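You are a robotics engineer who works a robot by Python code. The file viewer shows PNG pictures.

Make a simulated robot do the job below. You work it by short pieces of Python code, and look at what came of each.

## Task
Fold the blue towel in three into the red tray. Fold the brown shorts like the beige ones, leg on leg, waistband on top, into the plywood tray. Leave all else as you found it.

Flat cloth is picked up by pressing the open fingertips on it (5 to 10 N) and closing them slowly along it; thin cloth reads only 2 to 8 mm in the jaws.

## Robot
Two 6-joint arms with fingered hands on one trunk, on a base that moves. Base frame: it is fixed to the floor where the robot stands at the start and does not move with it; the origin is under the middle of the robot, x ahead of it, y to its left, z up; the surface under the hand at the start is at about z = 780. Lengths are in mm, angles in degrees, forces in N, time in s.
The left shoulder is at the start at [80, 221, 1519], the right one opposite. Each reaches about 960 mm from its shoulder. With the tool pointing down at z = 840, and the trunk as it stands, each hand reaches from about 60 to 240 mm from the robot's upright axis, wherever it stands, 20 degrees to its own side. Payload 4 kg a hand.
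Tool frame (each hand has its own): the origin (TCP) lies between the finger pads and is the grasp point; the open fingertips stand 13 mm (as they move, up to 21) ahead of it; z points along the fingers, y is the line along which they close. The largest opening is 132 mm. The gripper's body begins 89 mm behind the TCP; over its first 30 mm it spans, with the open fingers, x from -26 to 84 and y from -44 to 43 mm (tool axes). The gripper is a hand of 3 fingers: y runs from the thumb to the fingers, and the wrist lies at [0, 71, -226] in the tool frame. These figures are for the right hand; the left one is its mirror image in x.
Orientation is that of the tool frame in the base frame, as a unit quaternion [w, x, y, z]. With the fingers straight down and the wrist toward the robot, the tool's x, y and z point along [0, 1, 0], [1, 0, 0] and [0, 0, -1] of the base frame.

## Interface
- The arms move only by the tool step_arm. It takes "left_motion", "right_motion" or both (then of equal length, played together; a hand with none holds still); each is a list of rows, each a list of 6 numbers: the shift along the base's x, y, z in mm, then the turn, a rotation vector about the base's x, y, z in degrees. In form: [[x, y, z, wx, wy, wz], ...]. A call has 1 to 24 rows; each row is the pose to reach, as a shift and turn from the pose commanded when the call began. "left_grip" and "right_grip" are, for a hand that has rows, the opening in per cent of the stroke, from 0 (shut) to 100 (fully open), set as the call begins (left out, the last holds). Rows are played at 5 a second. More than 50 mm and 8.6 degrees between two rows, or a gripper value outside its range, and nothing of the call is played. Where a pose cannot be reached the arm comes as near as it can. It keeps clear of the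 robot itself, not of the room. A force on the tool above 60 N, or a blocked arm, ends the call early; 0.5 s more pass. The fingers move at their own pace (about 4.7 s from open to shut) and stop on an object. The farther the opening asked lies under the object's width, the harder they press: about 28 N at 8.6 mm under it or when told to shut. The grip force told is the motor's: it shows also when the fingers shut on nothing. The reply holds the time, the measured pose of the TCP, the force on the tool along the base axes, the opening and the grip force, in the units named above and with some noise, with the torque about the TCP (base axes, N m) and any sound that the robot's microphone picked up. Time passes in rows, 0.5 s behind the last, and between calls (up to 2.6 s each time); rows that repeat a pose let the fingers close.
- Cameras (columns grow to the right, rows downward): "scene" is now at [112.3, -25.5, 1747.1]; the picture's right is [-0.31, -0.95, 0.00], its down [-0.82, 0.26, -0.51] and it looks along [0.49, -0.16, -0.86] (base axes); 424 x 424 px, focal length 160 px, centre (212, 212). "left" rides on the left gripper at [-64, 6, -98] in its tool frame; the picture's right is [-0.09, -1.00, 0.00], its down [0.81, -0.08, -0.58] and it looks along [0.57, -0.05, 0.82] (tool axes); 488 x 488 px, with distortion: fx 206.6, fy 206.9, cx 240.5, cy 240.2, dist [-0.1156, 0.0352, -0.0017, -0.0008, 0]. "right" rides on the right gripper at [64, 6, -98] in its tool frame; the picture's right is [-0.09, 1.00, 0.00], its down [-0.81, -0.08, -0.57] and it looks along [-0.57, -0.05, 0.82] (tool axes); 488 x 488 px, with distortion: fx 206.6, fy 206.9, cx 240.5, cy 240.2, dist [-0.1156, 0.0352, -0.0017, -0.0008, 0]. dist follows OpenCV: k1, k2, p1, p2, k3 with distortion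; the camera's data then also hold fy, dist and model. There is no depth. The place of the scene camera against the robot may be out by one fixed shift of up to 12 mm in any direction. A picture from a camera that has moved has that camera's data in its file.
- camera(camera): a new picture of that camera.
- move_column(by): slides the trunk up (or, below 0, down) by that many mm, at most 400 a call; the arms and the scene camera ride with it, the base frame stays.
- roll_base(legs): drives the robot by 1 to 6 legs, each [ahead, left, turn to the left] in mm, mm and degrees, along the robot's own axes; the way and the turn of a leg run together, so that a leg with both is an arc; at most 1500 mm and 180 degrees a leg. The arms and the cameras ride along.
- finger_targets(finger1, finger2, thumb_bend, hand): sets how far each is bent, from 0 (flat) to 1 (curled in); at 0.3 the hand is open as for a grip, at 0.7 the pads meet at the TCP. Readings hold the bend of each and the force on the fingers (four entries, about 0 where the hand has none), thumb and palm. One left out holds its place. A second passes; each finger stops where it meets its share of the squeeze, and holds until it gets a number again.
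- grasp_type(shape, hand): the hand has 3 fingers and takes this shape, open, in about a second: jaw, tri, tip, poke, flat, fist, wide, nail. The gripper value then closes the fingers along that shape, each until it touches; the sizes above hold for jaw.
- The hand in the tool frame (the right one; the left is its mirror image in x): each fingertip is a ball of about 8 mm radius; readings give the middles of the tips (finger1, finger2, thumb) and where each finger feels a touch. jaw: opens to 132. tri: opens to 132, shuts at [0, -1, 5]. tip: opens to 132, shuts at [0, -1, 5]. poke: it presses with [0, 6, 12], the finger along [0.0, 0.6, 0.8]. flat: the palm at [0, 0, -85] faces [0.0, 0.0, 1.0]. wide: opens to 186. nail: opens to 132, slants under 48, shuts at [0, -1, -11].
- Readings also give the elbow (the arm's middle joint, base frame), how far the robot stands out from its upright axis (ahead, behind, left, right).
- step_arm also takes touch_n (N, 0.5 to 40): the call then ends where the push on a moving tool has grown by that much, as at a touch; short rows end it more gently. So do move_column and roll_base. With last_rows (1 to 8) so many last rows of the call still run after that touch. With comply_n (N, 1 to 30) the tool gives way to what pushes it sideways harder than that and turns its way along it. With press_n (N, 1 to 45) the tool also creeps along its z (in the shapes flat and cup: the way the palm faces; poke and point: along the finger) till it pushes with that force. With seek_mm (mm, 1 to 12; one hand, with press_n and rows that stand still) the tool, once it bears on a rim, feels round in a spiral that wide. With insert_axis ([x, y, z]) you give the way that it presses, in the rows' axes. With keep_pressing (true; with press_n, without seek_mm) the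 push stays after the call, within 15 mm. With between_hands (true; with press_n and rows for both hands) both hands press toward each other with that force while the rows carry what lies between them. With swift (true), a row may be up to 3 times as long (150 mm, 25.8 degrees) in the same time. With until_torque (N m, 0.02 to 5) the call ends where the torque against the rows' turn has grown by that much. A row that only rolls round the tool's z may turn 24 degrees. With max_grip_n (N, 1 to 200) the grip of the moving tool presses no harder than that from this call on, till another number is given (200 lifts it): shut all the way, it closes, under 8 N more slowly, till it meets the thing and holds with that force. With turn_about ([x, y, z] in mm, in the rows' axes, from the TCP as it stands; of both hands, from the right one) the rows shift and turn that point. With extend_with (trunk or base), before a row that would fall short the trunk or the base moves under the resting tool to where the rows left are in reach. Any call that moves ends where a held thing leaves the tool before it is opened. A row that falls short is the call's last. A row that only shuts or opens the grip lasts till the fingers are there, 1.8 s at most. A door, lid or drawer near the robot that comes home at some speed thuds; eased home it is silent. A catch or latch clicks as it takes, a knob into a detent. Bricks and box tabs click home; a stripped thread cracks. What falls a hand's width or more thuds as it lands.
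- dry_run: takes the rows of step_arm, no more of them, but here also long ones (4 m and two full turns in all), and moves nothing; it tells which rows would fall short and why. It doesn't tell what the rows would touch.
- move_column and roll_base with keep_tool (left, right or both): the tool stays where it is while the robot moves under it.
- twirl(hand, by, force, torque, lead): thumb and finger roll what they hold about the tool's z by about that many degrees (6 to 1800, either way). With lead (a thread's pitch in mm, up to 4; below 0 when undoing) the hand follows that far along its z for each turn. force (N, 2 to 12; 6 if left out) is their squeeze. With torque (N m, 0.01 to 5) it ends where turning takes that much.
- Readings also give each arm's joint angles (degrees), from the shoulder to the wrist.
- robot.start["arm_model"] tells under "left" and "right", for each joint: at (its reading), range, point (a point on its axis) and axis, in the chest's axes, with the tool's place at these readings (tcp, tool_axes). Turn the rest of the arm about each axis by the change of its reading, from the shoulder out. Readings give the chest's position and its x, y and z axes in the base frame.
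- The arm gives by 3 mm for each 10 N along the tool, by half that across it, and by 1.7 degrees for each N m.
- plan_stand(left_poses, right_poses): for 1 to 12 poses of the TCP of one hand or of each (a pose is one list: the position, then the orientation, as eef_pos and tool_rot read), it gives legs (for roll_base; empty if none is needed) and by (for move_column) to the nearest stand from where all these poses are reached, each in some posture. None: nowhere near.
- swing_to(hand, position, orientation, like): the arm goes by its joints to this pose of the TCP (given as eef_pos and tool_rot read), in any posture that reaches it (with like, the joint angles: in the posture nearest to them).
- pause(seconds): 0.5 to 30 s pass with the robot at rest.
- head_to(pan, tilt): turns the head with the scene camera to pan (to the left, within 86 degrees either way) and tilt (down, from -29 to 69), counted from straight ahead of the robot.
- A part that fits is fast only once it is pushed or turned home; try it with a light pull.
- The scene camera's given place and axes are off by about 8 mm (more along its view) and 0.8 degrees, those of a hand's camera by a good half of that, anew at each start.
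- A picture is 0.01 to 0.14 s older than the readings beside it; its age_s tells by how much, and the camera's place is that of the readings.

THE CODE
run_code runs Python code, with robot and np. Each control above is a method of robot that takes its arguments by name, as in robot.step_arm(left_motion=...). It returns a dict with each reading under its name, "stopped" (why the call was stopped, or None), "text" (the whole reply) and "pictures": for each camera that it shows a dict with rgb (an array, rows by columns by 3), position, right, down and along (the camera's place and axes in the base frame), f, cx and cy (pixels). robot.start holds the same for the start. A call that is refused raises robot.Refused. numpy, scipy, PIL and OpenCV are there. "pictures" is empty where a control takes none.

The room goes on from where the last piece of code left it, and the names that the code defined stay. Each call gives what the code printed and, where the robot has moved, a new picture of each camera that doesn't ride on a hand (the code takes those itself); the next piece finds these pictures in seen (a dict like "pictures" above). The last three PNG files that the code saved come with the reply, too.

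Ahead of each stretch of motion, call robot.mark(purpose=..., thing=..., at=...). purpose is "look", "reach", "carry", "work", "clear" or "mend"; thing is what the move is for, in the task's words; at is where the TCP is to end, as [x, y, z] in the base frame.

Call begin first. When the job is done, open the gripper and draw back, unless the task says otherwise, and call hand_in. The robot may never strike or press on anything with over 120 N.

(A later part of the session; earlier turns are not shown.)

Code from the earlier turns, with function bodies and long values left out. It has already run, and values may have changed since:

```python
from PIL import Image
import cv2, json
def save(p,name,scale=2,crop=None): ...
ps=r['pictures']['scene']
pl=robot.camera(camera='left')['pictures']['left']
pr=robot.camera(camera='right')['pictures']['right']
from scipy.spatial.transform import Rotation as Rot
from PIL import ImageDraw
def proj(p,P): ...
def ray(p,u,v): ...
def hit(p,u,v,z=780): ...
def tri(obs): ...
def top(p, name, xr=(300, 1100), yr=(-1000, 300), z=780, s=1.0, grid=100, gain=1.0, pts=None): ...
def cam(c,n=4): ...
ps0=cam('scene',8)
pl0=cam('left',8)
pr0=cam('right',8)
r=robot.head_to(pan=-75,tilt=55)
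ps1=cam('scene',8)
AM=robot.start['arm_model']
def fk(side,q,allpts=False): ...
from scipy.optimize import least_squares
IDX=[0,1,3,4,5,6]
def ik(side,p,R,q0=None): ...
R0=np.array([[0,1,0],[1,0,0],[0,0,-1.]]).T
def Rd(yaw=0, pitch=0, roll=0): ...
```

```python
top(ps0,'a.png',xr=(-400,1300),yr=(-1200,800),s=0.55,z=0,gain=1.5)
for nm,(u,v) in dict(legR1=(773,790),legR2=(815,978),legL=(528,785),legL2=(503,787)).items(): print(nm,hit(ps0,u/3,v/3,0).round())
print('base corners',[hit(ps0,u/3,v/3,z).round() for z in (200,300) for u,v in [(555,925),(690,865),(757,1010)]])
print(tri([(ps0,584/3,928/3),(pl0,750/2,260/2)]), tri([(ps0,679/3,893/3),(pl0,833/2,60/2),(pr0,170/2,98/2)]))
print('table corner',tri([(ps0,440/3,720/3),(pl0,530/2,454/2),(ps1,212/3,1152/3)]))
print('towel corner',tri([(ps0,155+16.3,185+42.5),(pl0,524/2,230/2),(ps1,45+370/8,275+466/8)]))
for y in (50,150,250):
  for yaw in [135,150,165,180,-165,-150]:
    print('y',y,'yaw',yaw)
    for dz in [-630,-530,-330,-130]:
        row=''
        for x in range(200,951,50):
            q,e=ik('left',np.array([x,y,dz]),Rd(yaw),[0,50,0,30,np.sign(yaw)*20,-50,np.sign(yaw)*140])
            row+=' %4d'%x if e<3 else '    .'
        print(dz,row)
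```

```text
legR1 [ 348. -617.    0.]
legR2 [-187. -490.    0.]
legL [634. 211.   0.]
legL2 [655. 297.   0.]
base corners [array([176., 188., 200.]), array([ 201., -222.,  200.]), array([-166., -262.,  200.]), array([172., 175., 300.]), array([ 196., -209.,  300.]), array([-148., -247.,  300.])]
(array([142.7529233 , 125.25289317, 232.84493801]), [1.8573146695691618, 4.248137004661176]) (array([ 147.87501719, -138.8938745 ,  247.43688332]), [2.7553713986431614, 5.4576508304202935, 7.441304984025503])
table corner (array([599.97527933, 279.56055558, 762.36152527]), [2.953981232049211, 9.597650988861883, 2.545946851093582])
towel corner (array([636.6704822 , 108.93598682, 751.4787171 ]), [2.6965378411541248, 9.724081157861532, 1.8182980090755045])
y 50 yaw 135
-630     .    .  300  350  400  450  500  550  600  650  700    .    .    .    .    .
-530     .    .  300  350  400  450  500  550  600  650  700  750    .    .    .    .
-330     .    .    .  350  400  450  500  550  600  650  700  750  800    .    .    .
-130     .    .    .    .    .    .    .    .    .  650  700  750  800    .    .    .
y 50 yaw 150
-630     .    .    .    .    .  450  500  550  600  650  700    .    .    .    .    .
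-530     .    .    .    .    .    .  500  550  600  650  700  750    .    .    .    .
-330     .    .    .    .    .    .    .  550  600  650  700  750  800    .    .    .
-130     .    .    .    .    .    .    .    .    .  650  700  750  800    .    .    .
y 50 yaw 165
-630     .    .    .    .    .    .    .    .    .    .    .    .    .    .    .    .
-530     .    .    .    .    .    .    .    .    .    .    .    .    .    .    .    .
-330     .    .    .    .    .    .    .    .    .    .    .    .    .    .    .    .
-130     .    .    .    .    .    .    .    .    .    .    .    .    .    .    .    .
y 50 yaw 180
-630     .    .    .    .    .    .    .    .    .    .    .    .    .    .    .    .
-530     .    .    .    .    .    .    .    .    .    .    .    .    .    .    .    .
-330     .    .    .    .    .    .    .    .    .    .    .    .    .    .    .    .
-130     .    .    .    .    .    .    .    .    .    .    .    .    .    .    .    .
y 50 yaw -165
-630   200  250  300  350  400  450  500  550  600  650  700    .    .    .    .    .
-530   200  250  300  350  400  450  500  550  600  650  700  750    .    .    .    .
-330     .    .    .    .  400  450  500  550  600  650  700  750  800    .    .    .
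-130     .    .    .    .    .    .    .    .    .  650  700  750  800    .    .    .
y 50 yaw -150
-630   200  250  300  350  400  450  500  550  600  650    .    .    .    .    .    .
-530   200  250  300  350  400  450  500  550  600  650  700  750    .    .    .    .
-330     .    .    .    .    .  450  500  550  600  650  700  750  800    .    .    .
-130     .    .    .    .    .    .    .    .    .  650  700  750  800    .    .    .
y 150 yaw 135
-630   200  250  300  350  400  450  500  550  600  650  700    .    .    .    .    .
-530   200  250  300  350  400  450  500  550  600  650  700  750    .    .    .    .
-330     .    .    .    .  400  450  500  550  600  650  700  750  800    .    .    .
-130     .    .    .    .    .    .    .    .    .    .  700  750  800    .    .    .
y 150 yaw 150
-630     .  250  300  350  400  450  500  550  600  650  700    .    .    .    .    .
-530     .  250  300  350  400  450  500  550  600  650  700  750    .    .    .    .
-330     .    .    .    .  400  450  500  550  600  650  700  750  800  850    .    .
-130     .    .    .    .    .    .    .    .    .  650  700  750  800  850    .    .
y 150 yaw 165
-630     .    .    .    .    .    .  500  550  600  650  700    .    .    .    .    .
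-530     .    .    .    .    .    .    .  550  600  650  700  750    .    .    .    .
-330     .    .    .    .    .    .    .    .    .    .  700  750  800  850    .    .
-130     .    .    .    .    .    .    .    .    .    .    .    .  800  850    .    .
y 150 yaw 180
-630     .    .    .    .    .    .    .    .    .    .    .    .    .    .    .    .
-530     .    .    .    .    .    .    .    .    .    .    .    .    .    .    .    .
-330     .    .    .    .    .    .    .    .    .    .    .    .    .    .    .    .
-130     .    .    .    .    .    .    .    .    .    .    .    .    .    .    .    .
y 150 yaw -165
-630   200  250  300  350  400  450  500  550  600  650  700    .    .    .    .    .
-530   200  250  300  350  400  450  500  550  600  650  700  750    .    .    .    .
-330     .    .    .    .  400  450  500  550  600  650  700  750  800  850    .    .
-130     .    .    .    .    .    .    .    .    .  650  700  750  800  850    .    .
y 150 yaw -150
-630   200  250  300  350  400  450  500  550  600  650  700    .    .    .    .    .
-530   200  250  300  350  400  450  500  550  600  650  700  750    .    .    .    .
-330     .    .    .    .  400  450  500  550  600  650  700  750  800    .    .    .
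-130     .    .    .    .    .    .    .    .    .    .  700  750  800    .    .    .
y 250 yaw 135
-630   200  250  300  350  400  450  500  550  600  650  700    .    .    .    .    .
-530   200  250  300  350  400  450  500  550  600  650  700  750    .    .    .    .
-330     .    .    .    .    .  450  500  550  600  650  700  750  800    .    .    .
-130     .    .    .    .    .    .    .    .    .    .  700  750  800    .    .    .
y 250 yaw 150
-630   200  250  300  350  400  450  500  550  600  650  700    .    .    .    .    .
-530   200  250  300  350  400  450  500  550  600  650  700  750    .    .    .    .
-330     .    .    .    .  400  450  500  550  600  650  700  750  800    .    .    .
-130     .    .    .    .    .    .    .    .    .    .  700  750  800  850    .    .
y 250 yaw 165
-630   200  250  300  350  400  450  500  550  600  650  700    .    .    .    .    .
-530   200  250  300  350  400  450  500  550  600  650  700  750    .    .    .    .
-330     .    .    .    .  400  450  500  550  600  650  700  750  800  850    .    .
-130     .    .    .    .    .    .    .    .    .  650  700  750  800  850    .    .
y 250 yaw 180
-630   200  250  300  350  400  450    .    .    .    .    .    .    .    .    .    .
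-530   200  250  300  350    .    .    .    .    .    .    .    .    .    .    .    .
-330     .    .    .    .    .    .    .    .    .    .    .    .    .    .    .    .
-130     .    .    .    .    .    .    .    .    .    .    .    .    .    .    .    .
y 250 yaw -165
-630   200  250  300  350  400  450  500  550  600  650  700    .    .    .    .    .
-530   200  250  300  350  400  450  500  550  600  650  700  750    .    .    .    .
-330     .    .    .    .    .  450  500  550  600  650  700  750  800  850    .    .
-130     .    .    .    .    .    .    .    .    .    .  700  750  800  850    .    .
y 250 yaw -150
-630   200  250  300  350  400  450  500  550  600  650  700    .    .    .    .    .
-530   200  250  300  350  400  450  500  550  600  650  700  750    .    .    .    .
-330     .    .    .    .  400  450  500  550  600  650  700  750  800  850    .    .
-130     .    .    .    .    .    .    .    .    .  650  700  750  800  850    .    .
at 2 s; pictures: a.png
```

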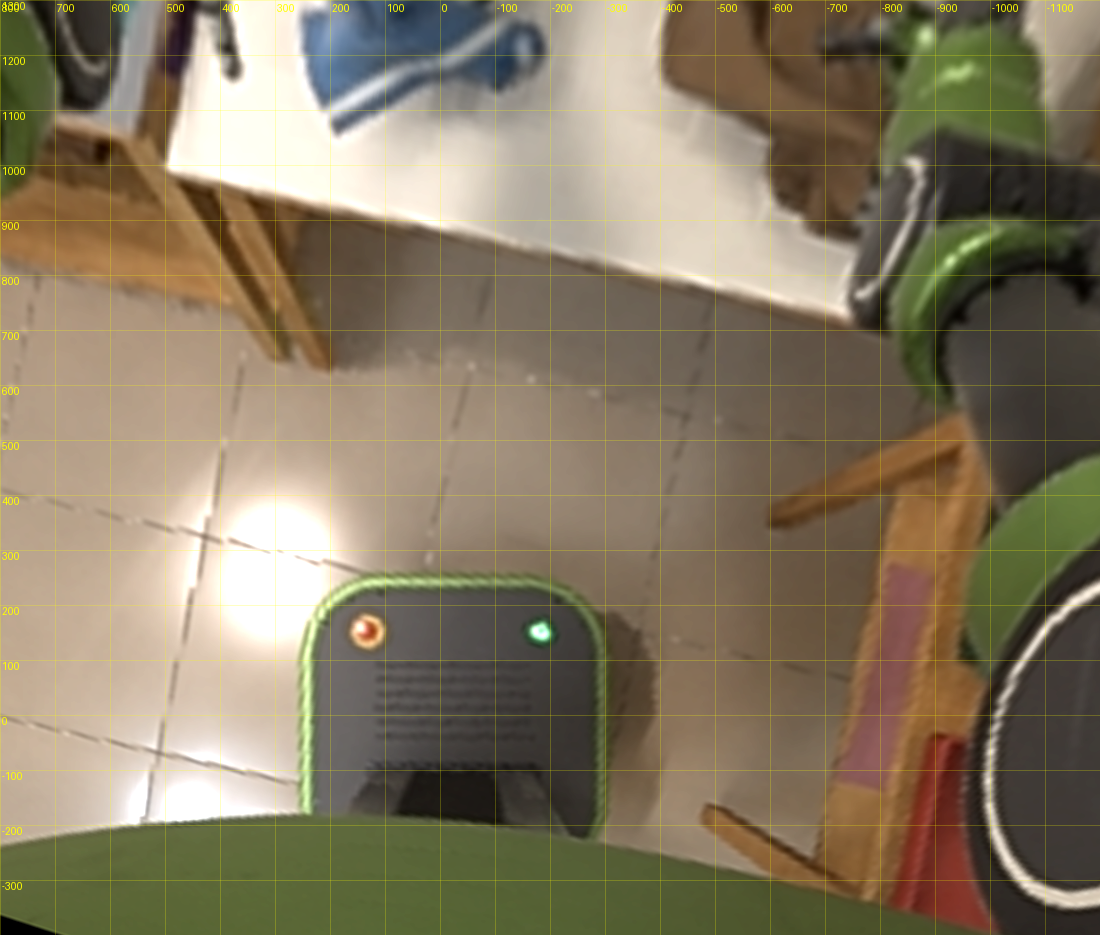

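```python
TH=np.radians(-12.0)
U=np.array([np.cos(TH),np.sin(TH),0]); V=np.array([-np.sin(TH),np.cos(TH),0]); Z=np.array([0,0,1.])
RT=np.stack([U,V,Z],1)
def B(u,v,z): return RT@np.array([u,v,z],float)
def Tt(p): return RT.T@np.asarray(p,float)
def tcam(p):
    q=dict(p)
    for k in ('position','right','down','along'): q[k]=RT.T@p[k]
    return q
def enh(im,lo=1,hi=99.5):
    a=np.asarray(im).astype(float); l,h=np.percentile(a[a>0],[lo,hi]); return Image.fromarray(np.clip((a-l)/(h-l)*255,0,255).astype(np.uint8))
enh(top(tcam(ps0),None,xr=(450,1300),yr=(-1000,-400),s=1.2,z=785)).save('a.png')
enh(top(tcam(ps1),None,xr=(850,1300),yr=(-1000,-450),s=2,z=785)).save('b.png')
top(tcam(pr0),'c.png',xr=(-300,900),yr=(-1200,-100),s=0.9,z=760,gain=1.4)
```

```text
at 2 s; pictures: a.png, b.png, c.png
```

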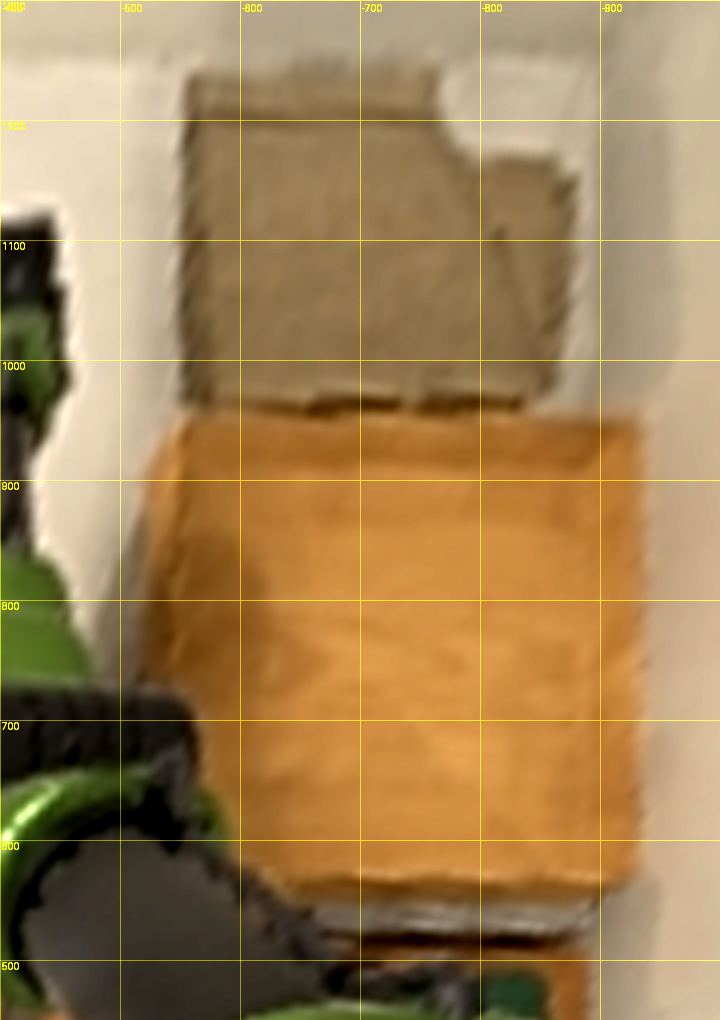

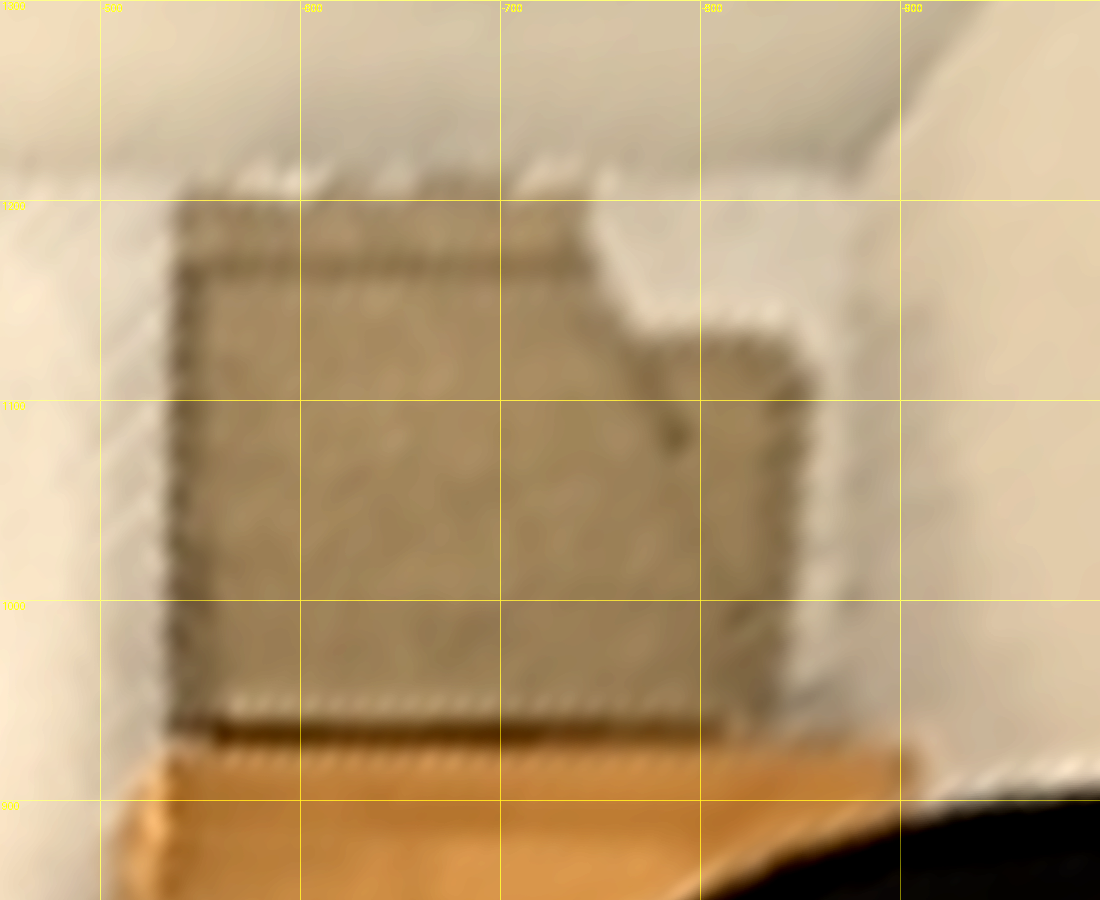

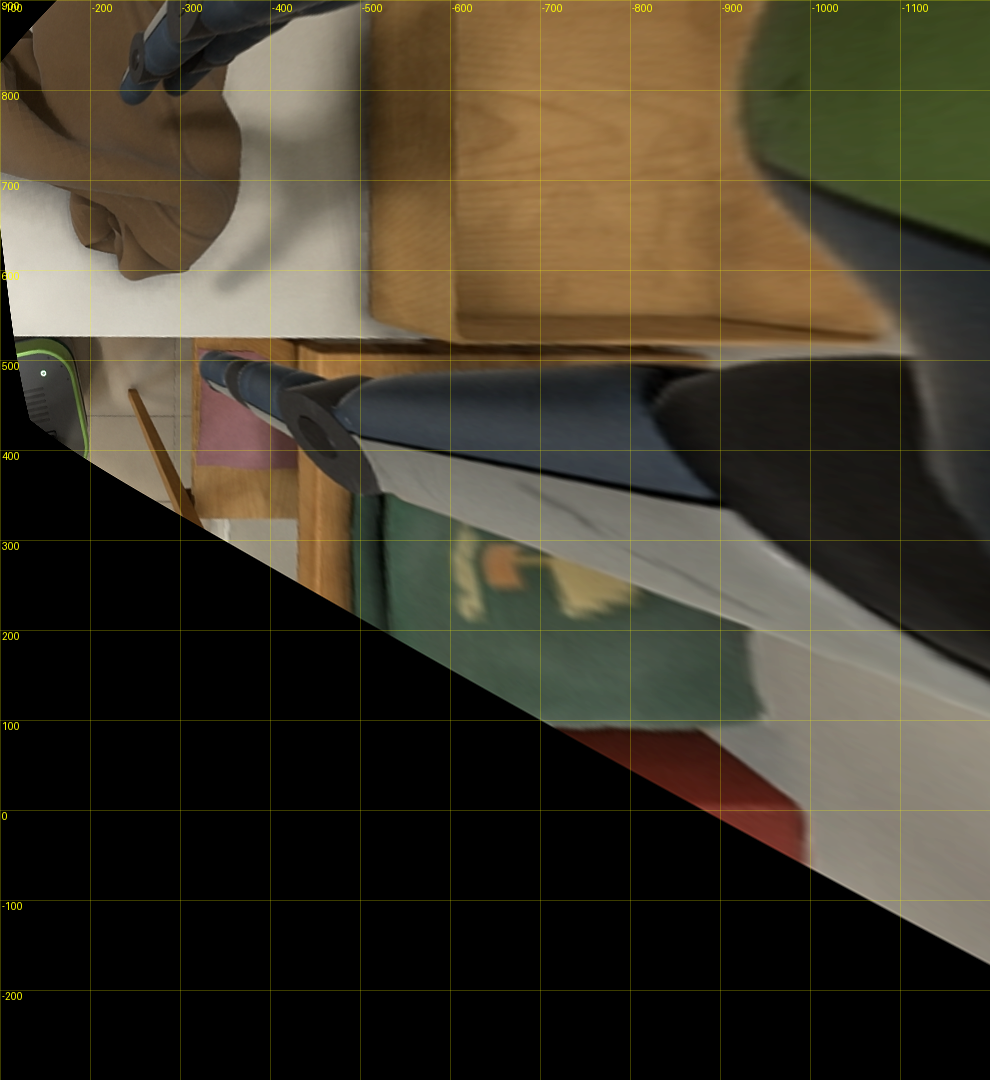

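```python
from scipy.spatial.transform import Slerp
from scipy.interpolate import PchipInterpolator
S=r
def q2R(q): return Rot.from_quat([q[1],q[2],q[3],q[0]]).as_matrix()
def R2q(R): x,y,z,w=Rot.from_matrix(R).as_quat(); return [w,x,y,z]
def pose(side,s=None):
    s=s or S; return np.array(s[side+'_eef_pos'],float),q2R(s[side+'_tool_rot'])
def chest(s=None):
    s=s or S; C=np.array(s['chest axes'],float).T; u_,_,vt=np.linalg.svd(C); return np.array(s['chest position'],float),u_@vt
def RTd(yaw=0,pitch=0,roll=0): return RT@Rd(yaw,pitch,roll)
def brief(s=None):
    s=s or S
    print('t',s['clock'],'stopped',s['stopped'],'base(T)',Tt(list(s['robot x, y, heading'][:2])+[0])[:2].round(),'head',round(s['robot x, y, heading'][2]+12,1),'chest z',s['chest position'][2])
    for sd in ('left','right'):
        p,R=pose(sd,s); Rt=RT.T@R
        print(' ',sd,'T',Tt(p).round(1),'yaw',round(np.degrees(np.arctan2(Rt[1,1],Rt[0,1])),1),'z',Rt[:,2].round(2),'F',Tt(s[sd+'_ft_force']).round(1),'gap',s[sd+'_finger_gap'],'grip',s[sd+'_grasp_force'],'ff',s[sd+'_finger forces'],'q',np.round(s[sd+'_joint angles']).astype(int))
    ex=[l for l in s['text'].split('\n') if not l.startswith(('clock','left_','right_','trunk travel','robot x','stands out','chest ','head pan'))]
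    if ex: print('  ',ex)
def rows_from(side,poses):
    p0,R0_=pose(side)
    return [list(np.round(np.r_[p-p0,np.degrees(Rot.from_matrix(R@R0_.T).as_rotvec())],2)) for p,R in poses]
def jpath(side,qg,n):
    q0=np.array(S[side+'_joint angles'],float); c,C=chest(); out=[]
    p0,R0_=pose(side); pm,Rm=fk(side,q0); dp=p0-(c+C@pm)
    for i in range(1,n+1):
        t=i/n; p,R=fk(side,q0+(qg-q0)*t); out.append((c+C@p+dp*(1-t),C@R))
    return out
def steps(side,poses):
    ps_=[pose(side)]+list(poses)
    return max(np.linalg.norm(b[0]-a[0]) for a,b in zip(ps_,ps_[1:])).round(1),max(np.degrees(Rot.from_matrix(b[1]@a[1].T).magnitude()) for a,b in zip(ps_,ps_[1:])).round(1)
qL,e1=ik('left',np.array([420,220,-470.]),Rd(-165),[0,50,0,30,-20,-50,-140])
qR,e2=ik('right',np.array([480,-150,-470.]),Rd(165),[0,50,0,30,20,-50,140])
print(qL.round(),e1,qR.round(),e2)
PL=jpath('left',qL,24);PR=jpath('right',qR,24)
print(steps('left',PL),steps('right',PR))
for a,b in zip(PL[::3],PR[::3]): print(a[0].round(),b[0].round())
print(robot.dry_run(left_motion=rows_from('left',PL),right_motion=rows_from('right',PR))['text'])
```

```text
[  -4.  -12.    0.  130.  -12.  -80. -163.] 3.176685348497465e-13 [  5.  -8.   0. 123.  10. -72. 172.] 133.49105443301096
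(np.float64(24.4), np.float64(7.7)) (np.float64(23.8), np.float64(8.3))
[669. 161. 976.] [ 582. -373.  897.]
[676. 137. 959.] [ 597. -393.  901.]
[664. 118. 954.] [ 594. -404.  916.]
[634. 109. 956.] [ 577. -403.  933.]
[592. 112. 963.] [ 550. -388.  949.]
[543. 127. 973.] [ 522. -359.  963.]
[494. 155. 991.] [ 499. -317.  979.]
[ 450.  191. 1019.] [ 483. -266. 1005.]
every row is in reach
left fingertips at the last pose, as now bent (base frame): [[345.0, 213.0, 1045.0], [352.0, 189.0, 1045.0], [492.0, 239.0, 1045.0]]
right fingertips at the last pose, as now bent (base frame): [[402.0, -245.0, 1022.0], [400.0, -221.0, 1024.0], [549.0, -221.0, 1034.0]]
at 2 s; pictures: scene
```

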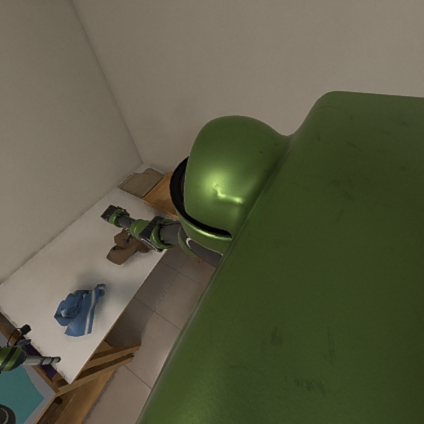

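```python
qR,e2=ik('right',np.array([480,-170,-470.]),Rd(165),[0,0,0,120,-12,-70,-160]); print(qR.round(),e2)
PR=jpath('right',qR,24); print(steps('right',PR))
for b in PR[::3]: print(b[0].round())
d=robot.dry_run(left_motion=rows_from('left',PL),right_motion=rows_from('right',PR))['text']; print(d)
if d.startswith('every row') and e2<1 and steps('right',PR)[1]<8.6:
    robot.mark(purpose='reach',thing='blue towel',at=list(B(640,350,920)))
    S=robot.step_arm(left_motion=rows_from('left',PL),right_motion=rows_from('right',PR),left_grip=55,right_grip=55); brief()
    print(S['pictures'].keys())
```

```text
[ -11.   -2.    0.  121.  -17.  -82. -157.] 4.1142348628096637e-13
(np.float64(18.1), np.float64(7.3))
[ 583. -350.  899.]
[ 601. -302.  905.]
[ 603. -256.  918.]
[ 591. -217.  934.]
[ 570. -188.  953.]
[ 544. -170.  973.]
[ 518. -163.  996.]
[ 496. -165. 1024.]
every row is in reach
left fingertips at the last pose, as now bent (base frame): [[345.0, 213.0, 1045.0], [352.0, 189.0, 1045.0], [492.0, 239.0, 1045.0]]
right fingertips at the last pose, as now bent (base frame): [[407.0, -162.0, 1044.0], [414.0, -139.0, 1044.0], [555.0, -189.0, 1044.0]]
t 7.7 stopped None base(T) [0. 1.] head 12.3 chest z 1518.8
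  left T [ 365.7  303.  1049.3] yaw -152.9 z [-0.01  0.   -1.  ] F [ 0.1 -0.1 -0.2] gap 72.9 grip 0.1 ff [0.0, 0.0, 0.0, 0.1, 0.1, 0.0] q [  -4  -13    0  131  -13  -81 -163]
  right T [ 506.1  -65.7 1048.3] yaw 176.9 z [-0.01 -0.   -1.  ] F [-0.1  0.2 -0.1] gap 71.8 grip 0.1 ff [0.1, 0.0, 0.1, 0.1, 0.1, 0.0] q [ -12   -2    0  121  -17  -83 -156]
   ["left joints allow a turn about the tool's z of: [0.0, -60.0]", "right joints allow a turn about the tool's z of: [60.0, -10.0]"]
dict_keys([])
at 8 s; pictures: scene
```

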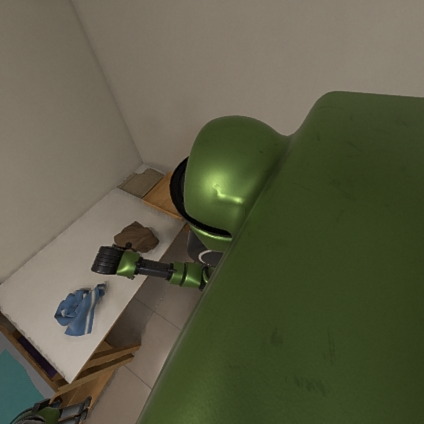

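```python
def leg_to(u,v,h=0,frm=None):
    x,y,hd=frm or S['robot x, y, heading']; t=B(u,v,0)[:2]-[x,y]; dh=(h-12)-hd
    m=np.radians(hd+dh/2); k=1/np.sinc(np.radians(dh)/2/np.pi)
    return [float(k*(t[0]*np.cos(m)+t[1]*np.sin(m))),float(k*(-t[0]*np.sin(m)+t[1]*np.cos(m))),float(dh)]
robot.mark(purpose='reach',thing='blue towel',at=list(B(640,350,930)))
S=robot.roll_base(legs=[leg_to(210,140)]); brief()
S=robot.move_column(by=-110); brief()
S=robot.head_to(pan=0,tilt=30)
ps2=cam('scene',8); pl=cam('left',6); pr=cam('right',6)
save(ps2,'s.png',2.5); save(pl,'l.png',2); save(pr,'r.png',2)
```

```text
t 10.4 stopped None base(T) [212. 139.] head 0.0 chest z 1518.7
  left T [ 630.1  360.3 1049.7] yaw -164.9 z [-0.01  0.   -1.  ] F [ 0.3  0.6 -0.4] gap 72.9 grip 0.0 ff [0.0, 0.0, 0.1, 0.0, 0.0, 0.0] q [  -4  -13    0  131  -13  -81 -163]
  right T [ 690.2  -29.4 1048.7] yaw 164.8 z [-0.01  0.   -1.  ] F [ 0.7 -0.1 -0.2] gap 71.8 grip 0.0 ff [0.0, 0.1, 0.1, 0.1, 0.1, 0.0] q [ -12   -2    0  121  -17  -83 -156]
t 12.2 stopped None base(T) [212. 139.] head 0.0 chest z 1408.4
  left T [631.  360.1 939.9] yaw -164.9 z [-0.01  0.   -1.  ] F [ 0.3 -0.3  0. ] gap 72.9 grip 0.2 ff [0.0, 0.0, 0.0, 0.1, 0.0, 0.0] q [  -4  -13    0  132  -13  -81 -163]
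  right T [691.1 -29.4 938.8] yaw 164.8 z [-0.01  0.   -1.  ] F [ 0.1 -0.1  0.5] gap 71.8 grip 0.1 ff [0.1, 0.1, 0.0, 0.1, 0.1, 0.0] q [ -12   -2    0  122  -17  -83 -157]
at 14 s; pictures: scene, s.png, l.png, r.png
```

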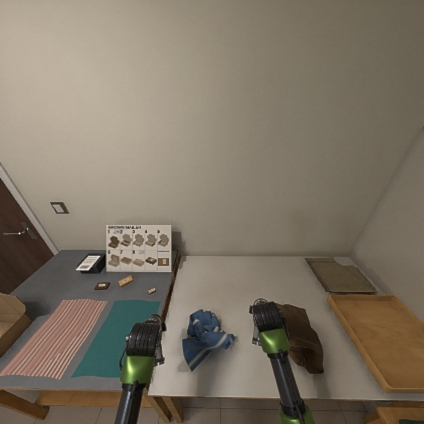

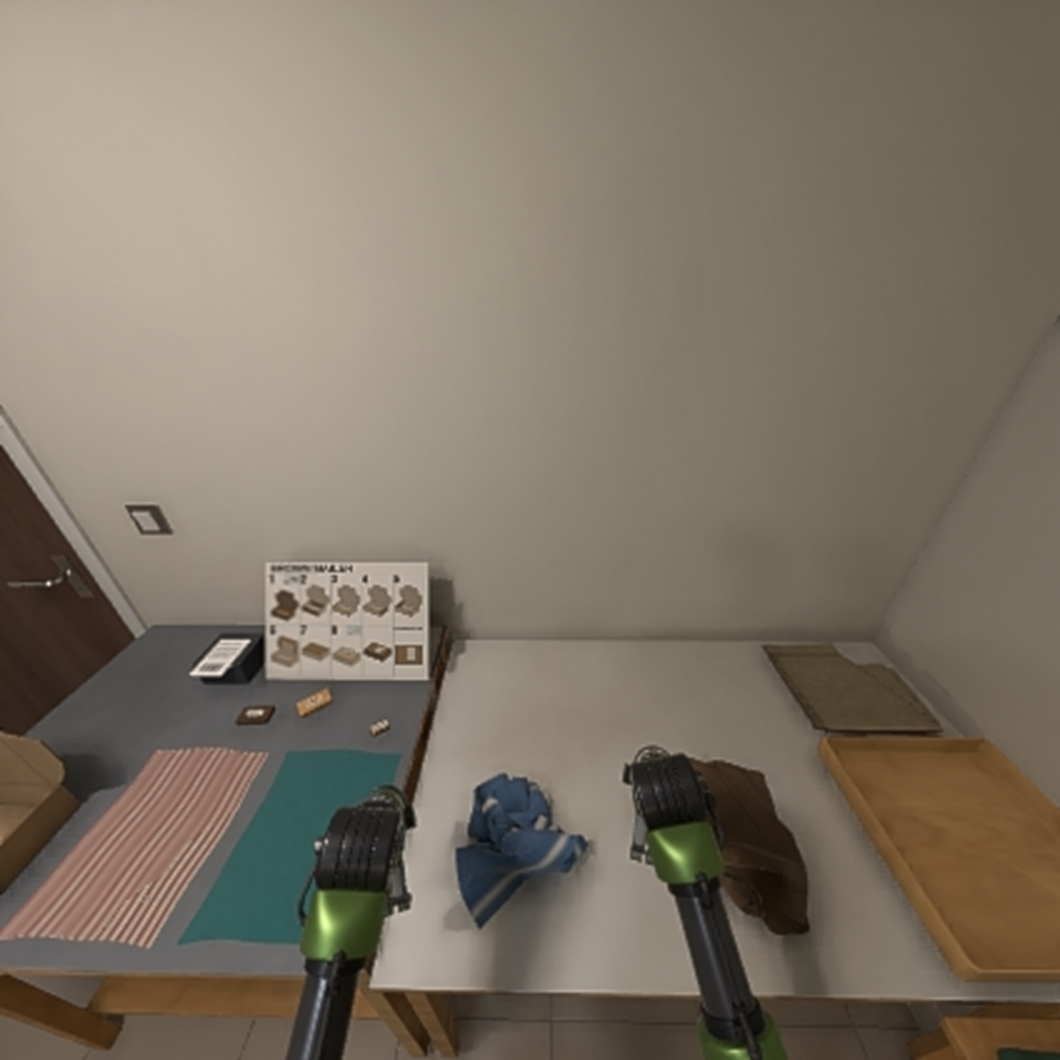

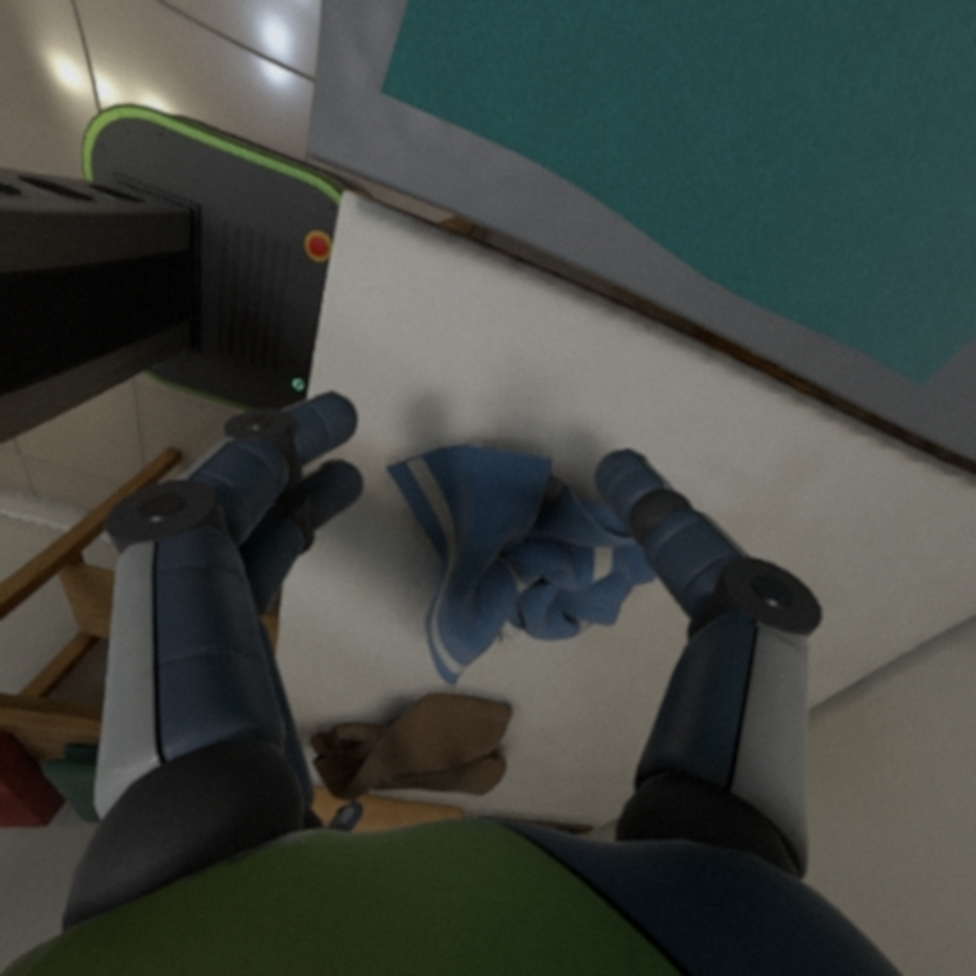

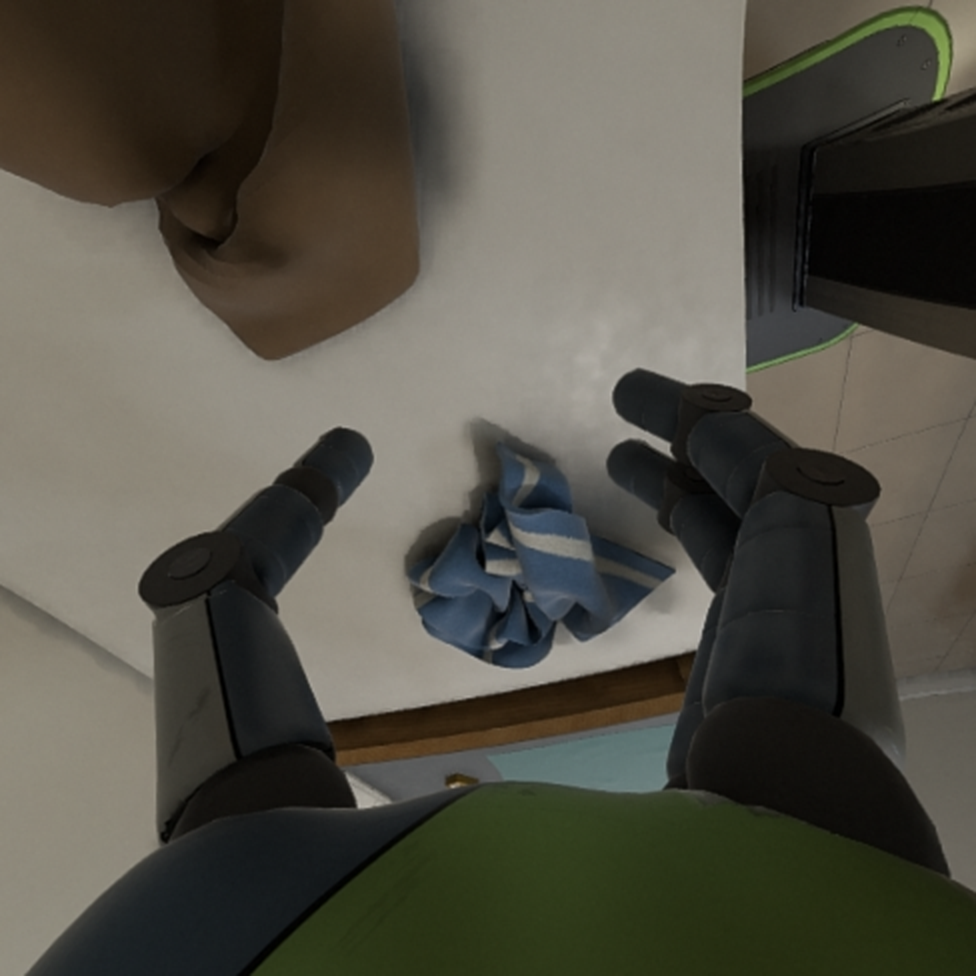

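```python
pl2,pr2=cam('left',12),cam('right',12); ps2=cam('scene',16)
def zoom(p,name,box,s,gam=1.0,grid=0):
    a=np.asarray(p['rgb']).astype(float); x0,y0,x1,y1=box
    c=a[y0:y1,x0:x1]; l,h=np.percentile(c,[0.3,99.7]); c=np.clip((c-l)/(h-l),0,1)**gam*255
    im=Image.fromarray(c.astype(np.uint8)).resize((int((x1-x0)*s),int((y1-y0)*s)),Image.BICUBIC)
    if grid:
        d=ImageDraw.Draw(im,'RGBA')
        for x in range(-(-x0//grid)*grid,x1,grid): d.line([((x-x0+.5)*s,0),((x-x0+.5)*s,im.height)],fill=(255,255,0,50)); d.text(((x-x0+.5)*s+2,2),str(x),fill=(255,255,0,255))
        for y in range(-(-y0//grid)*grid,y1,grid): d.line([(0,(y-y0+.5)*s),(im.width,(y-y0+.5)*s)],fill=(255,255,0,50)); d.text((2,(y-y0+.5)*s+2),str(y),fill=(255,255,0,255))
    if name: im.save(name)
    return im
zoom(pr2,'a.png',(195,200,345,345),7,0.7,20); zoom(pl2,'b.png',(185,210,335,350),7,0.7,20); zoom(ps2,'c.png',(175,302,245,376),13,0.8,10)
```

```text
at 14 s; pictures: a.png, b.png, c.png
```

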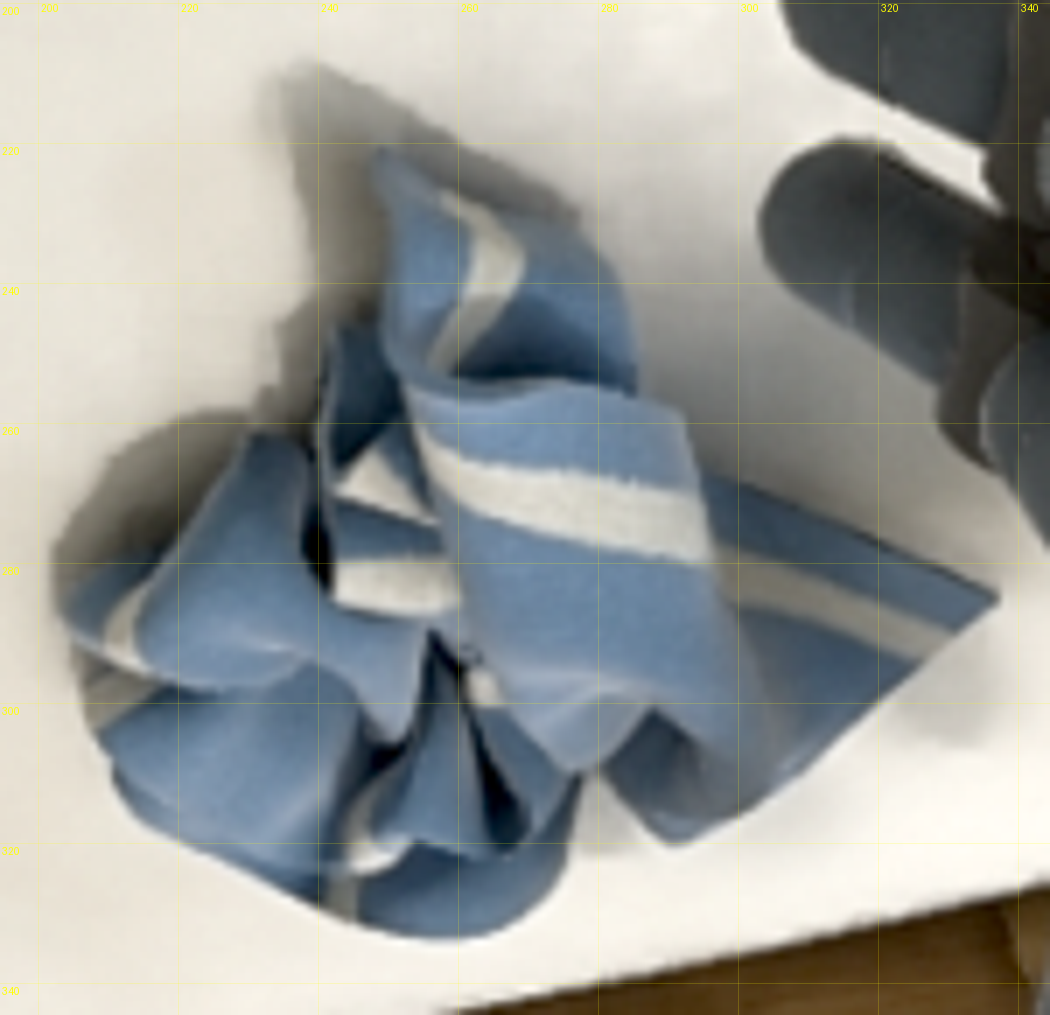

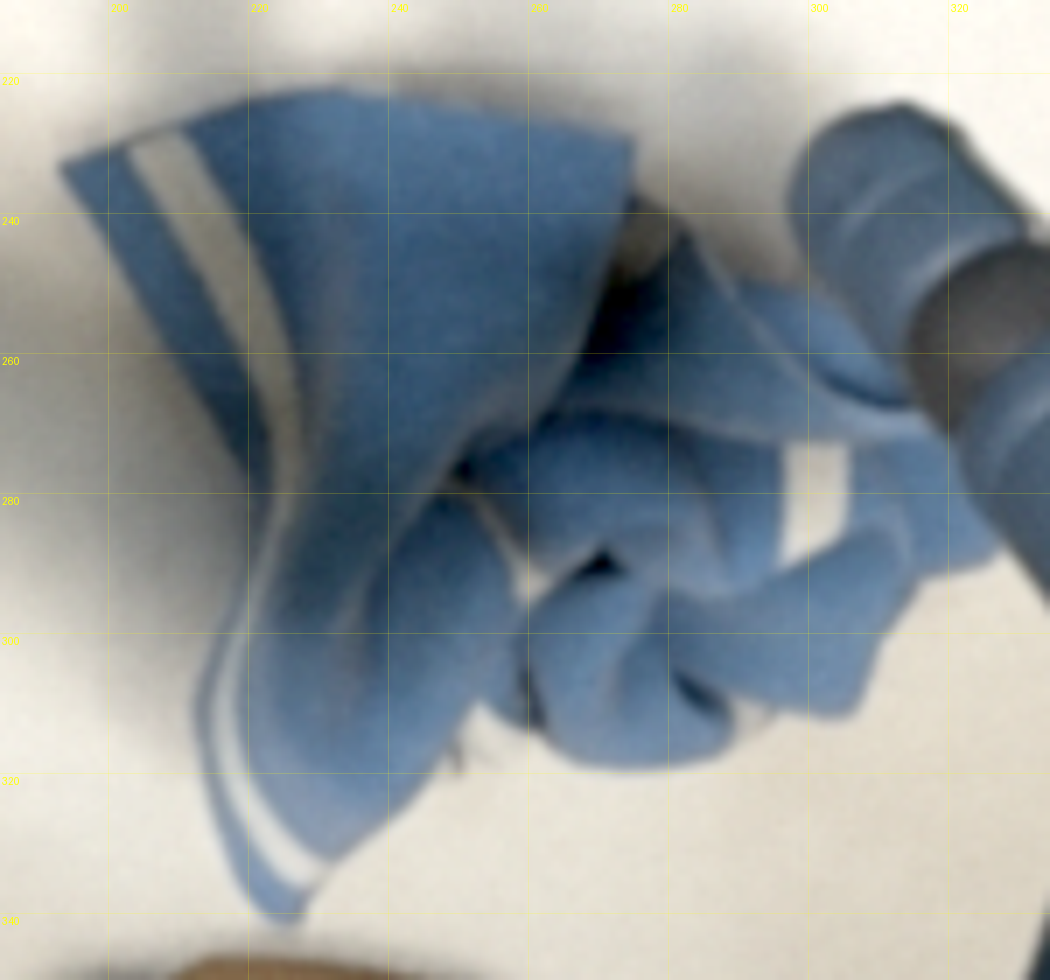

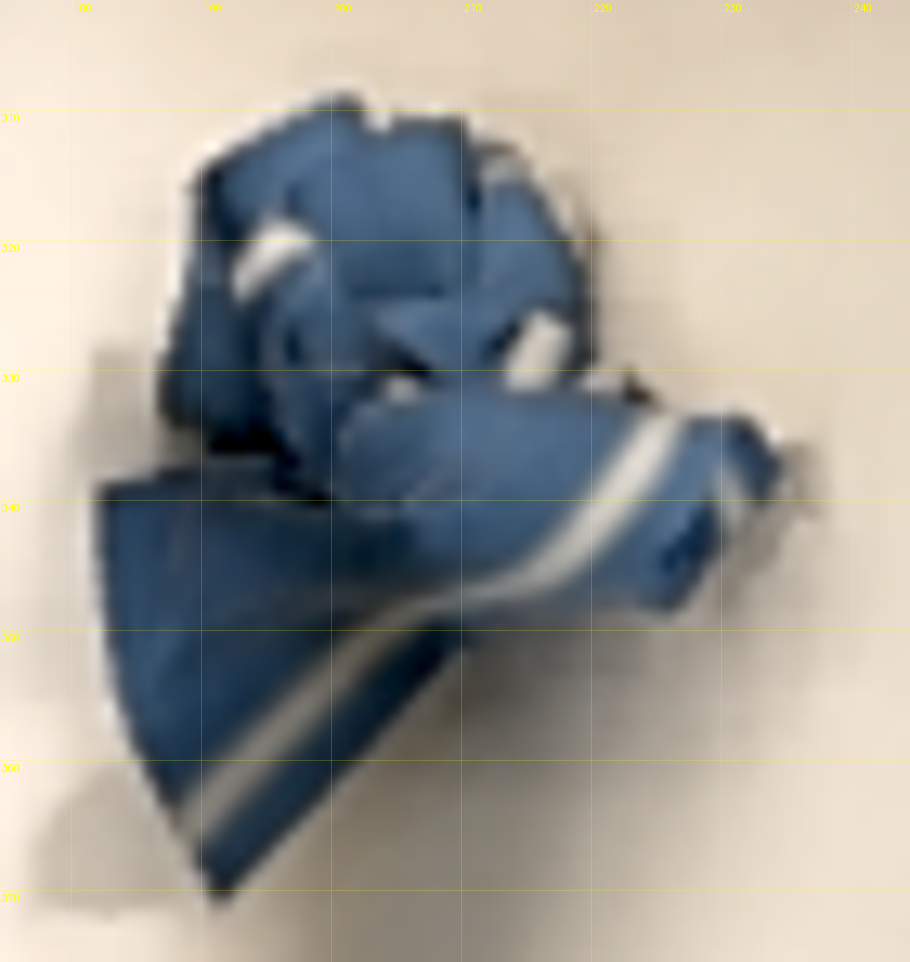

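```python
def T3(obs):
    X,e=tri(obs); return Tt(X).round(1),np.round(e,1)
print('Lcorner hands',T3([(pl2,193.3,233.3),(pr2,337.3,285.2)]),T3([(pl2,193.3,233.3),(pr2,337.3,285.2),(pl0,262,115)]),T3([(pl2,193.3,233.3),(pr2,337.3,285.2),(ps2,191.5,371)]))
print('L fold pt',T3([(pl2,275,229),(pr2,290,320.3)]),T3([(pl2,275,229),(pl0,171,133.5)]))
print('table corner',T3([(pl2,172,95.5),(pl0,265,227)]))
print('Rcorner',T3([(pr2,248.5,221),(ps2,234.5,337.5)]))
print('hem arch',T3([(pr2,258,254),(ps2,230,333.5),(pl2,226,341.5)]), T3([(pr2,258,254),(pl2,226,341.5)]))
for z in (770,780,790): print(z,'shadow',Tt(hit(pr2,238,209,z)).round(),Tt(hit(ps2,237,337,z)).round(),'edge',Tt(hit(pr2,371,20,z)).round(),Tt(hit(pr2,372,180,z)).round(),Tt(hit(pl2,172,95.5,z)).round(),Tt(hit(pl2,155,190,z)).round(),Tt(hit(pl2,139,310,z)).round(),Tt(hit(ps2,370/2.5,988/2.5,z)).round(),Tt(hit(ps2,690/2.5,993/2.5,z)).round())
top(tcam(pr2),'a.png',xr=(500,900),yr=(-50,350),s=2.2,z=790,grid=50,gain=1.4)
top(tcam(pl2),'b.png',xr=(500,900),yr=(-50,450),s=2.2,z=790,grid=50,gain=1.6)
top(tcam(ps2),'c.png',xr=(500,900),yr=(-50,450),s=2.2,z=790,grid=50,gain=1.4)
```

```text
Lcorner hands (array([598.4, 239.8, 780.1]), array([0.9, 0.7])) (array([598.5, 244.6, 780.1]), array([2.7, 1.9, 4.5])) (array([598.3, 233. , 779.1]), array([3.6, 2.8, 1.8]))
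L fold pt (array([703.5, 296.1, 792.8]), array([1. , 0.6])) (array([702. , 301.2, 803. ]), array([0.7, 0.8]))
table corner (array([538.4, 402.8, 788.6]), array([0.6, 0.4]))
Rcorner (array([702.9,  35.5, 810.3]), array([0.3, 0.1]))
hem arch (array([706.8,  63.1, 839.1]), array([4.4, 1.2, 2.9])) (array([706.7,  69.2, 838.4]), array([2.8, 1.9]))
770 shadow [717.  34. 770.] [721.  18. 770.] edge [ 527. -109.  770.] [528.  56. 770.] [534. 402. 770.] [533. 284. 770.] [530.  -4. 770.] [532. 386. 770.] [ 526. -104.  770.]
780 shadow [715.  30. 780.] [717.  19. 780.] edge [ 532. -108.  780.] [534.  51. 780.] [537. 402. 780.] [536. 289. 780.] [533.  12. 780.] [530. 383. 780.] [ 524. -101.  780.]
790 shadow [713.  25. 790.] [713.  21. 790.] edge [ 537. -107.  790.] [539.  45. 790.] [539. 403. 790.] [538. 294. 790.] [536.  28. 790.] [528. 381. 790.] [522. -99. 790.]
at 14 s; pictures: a.png, b.png, c.png
```

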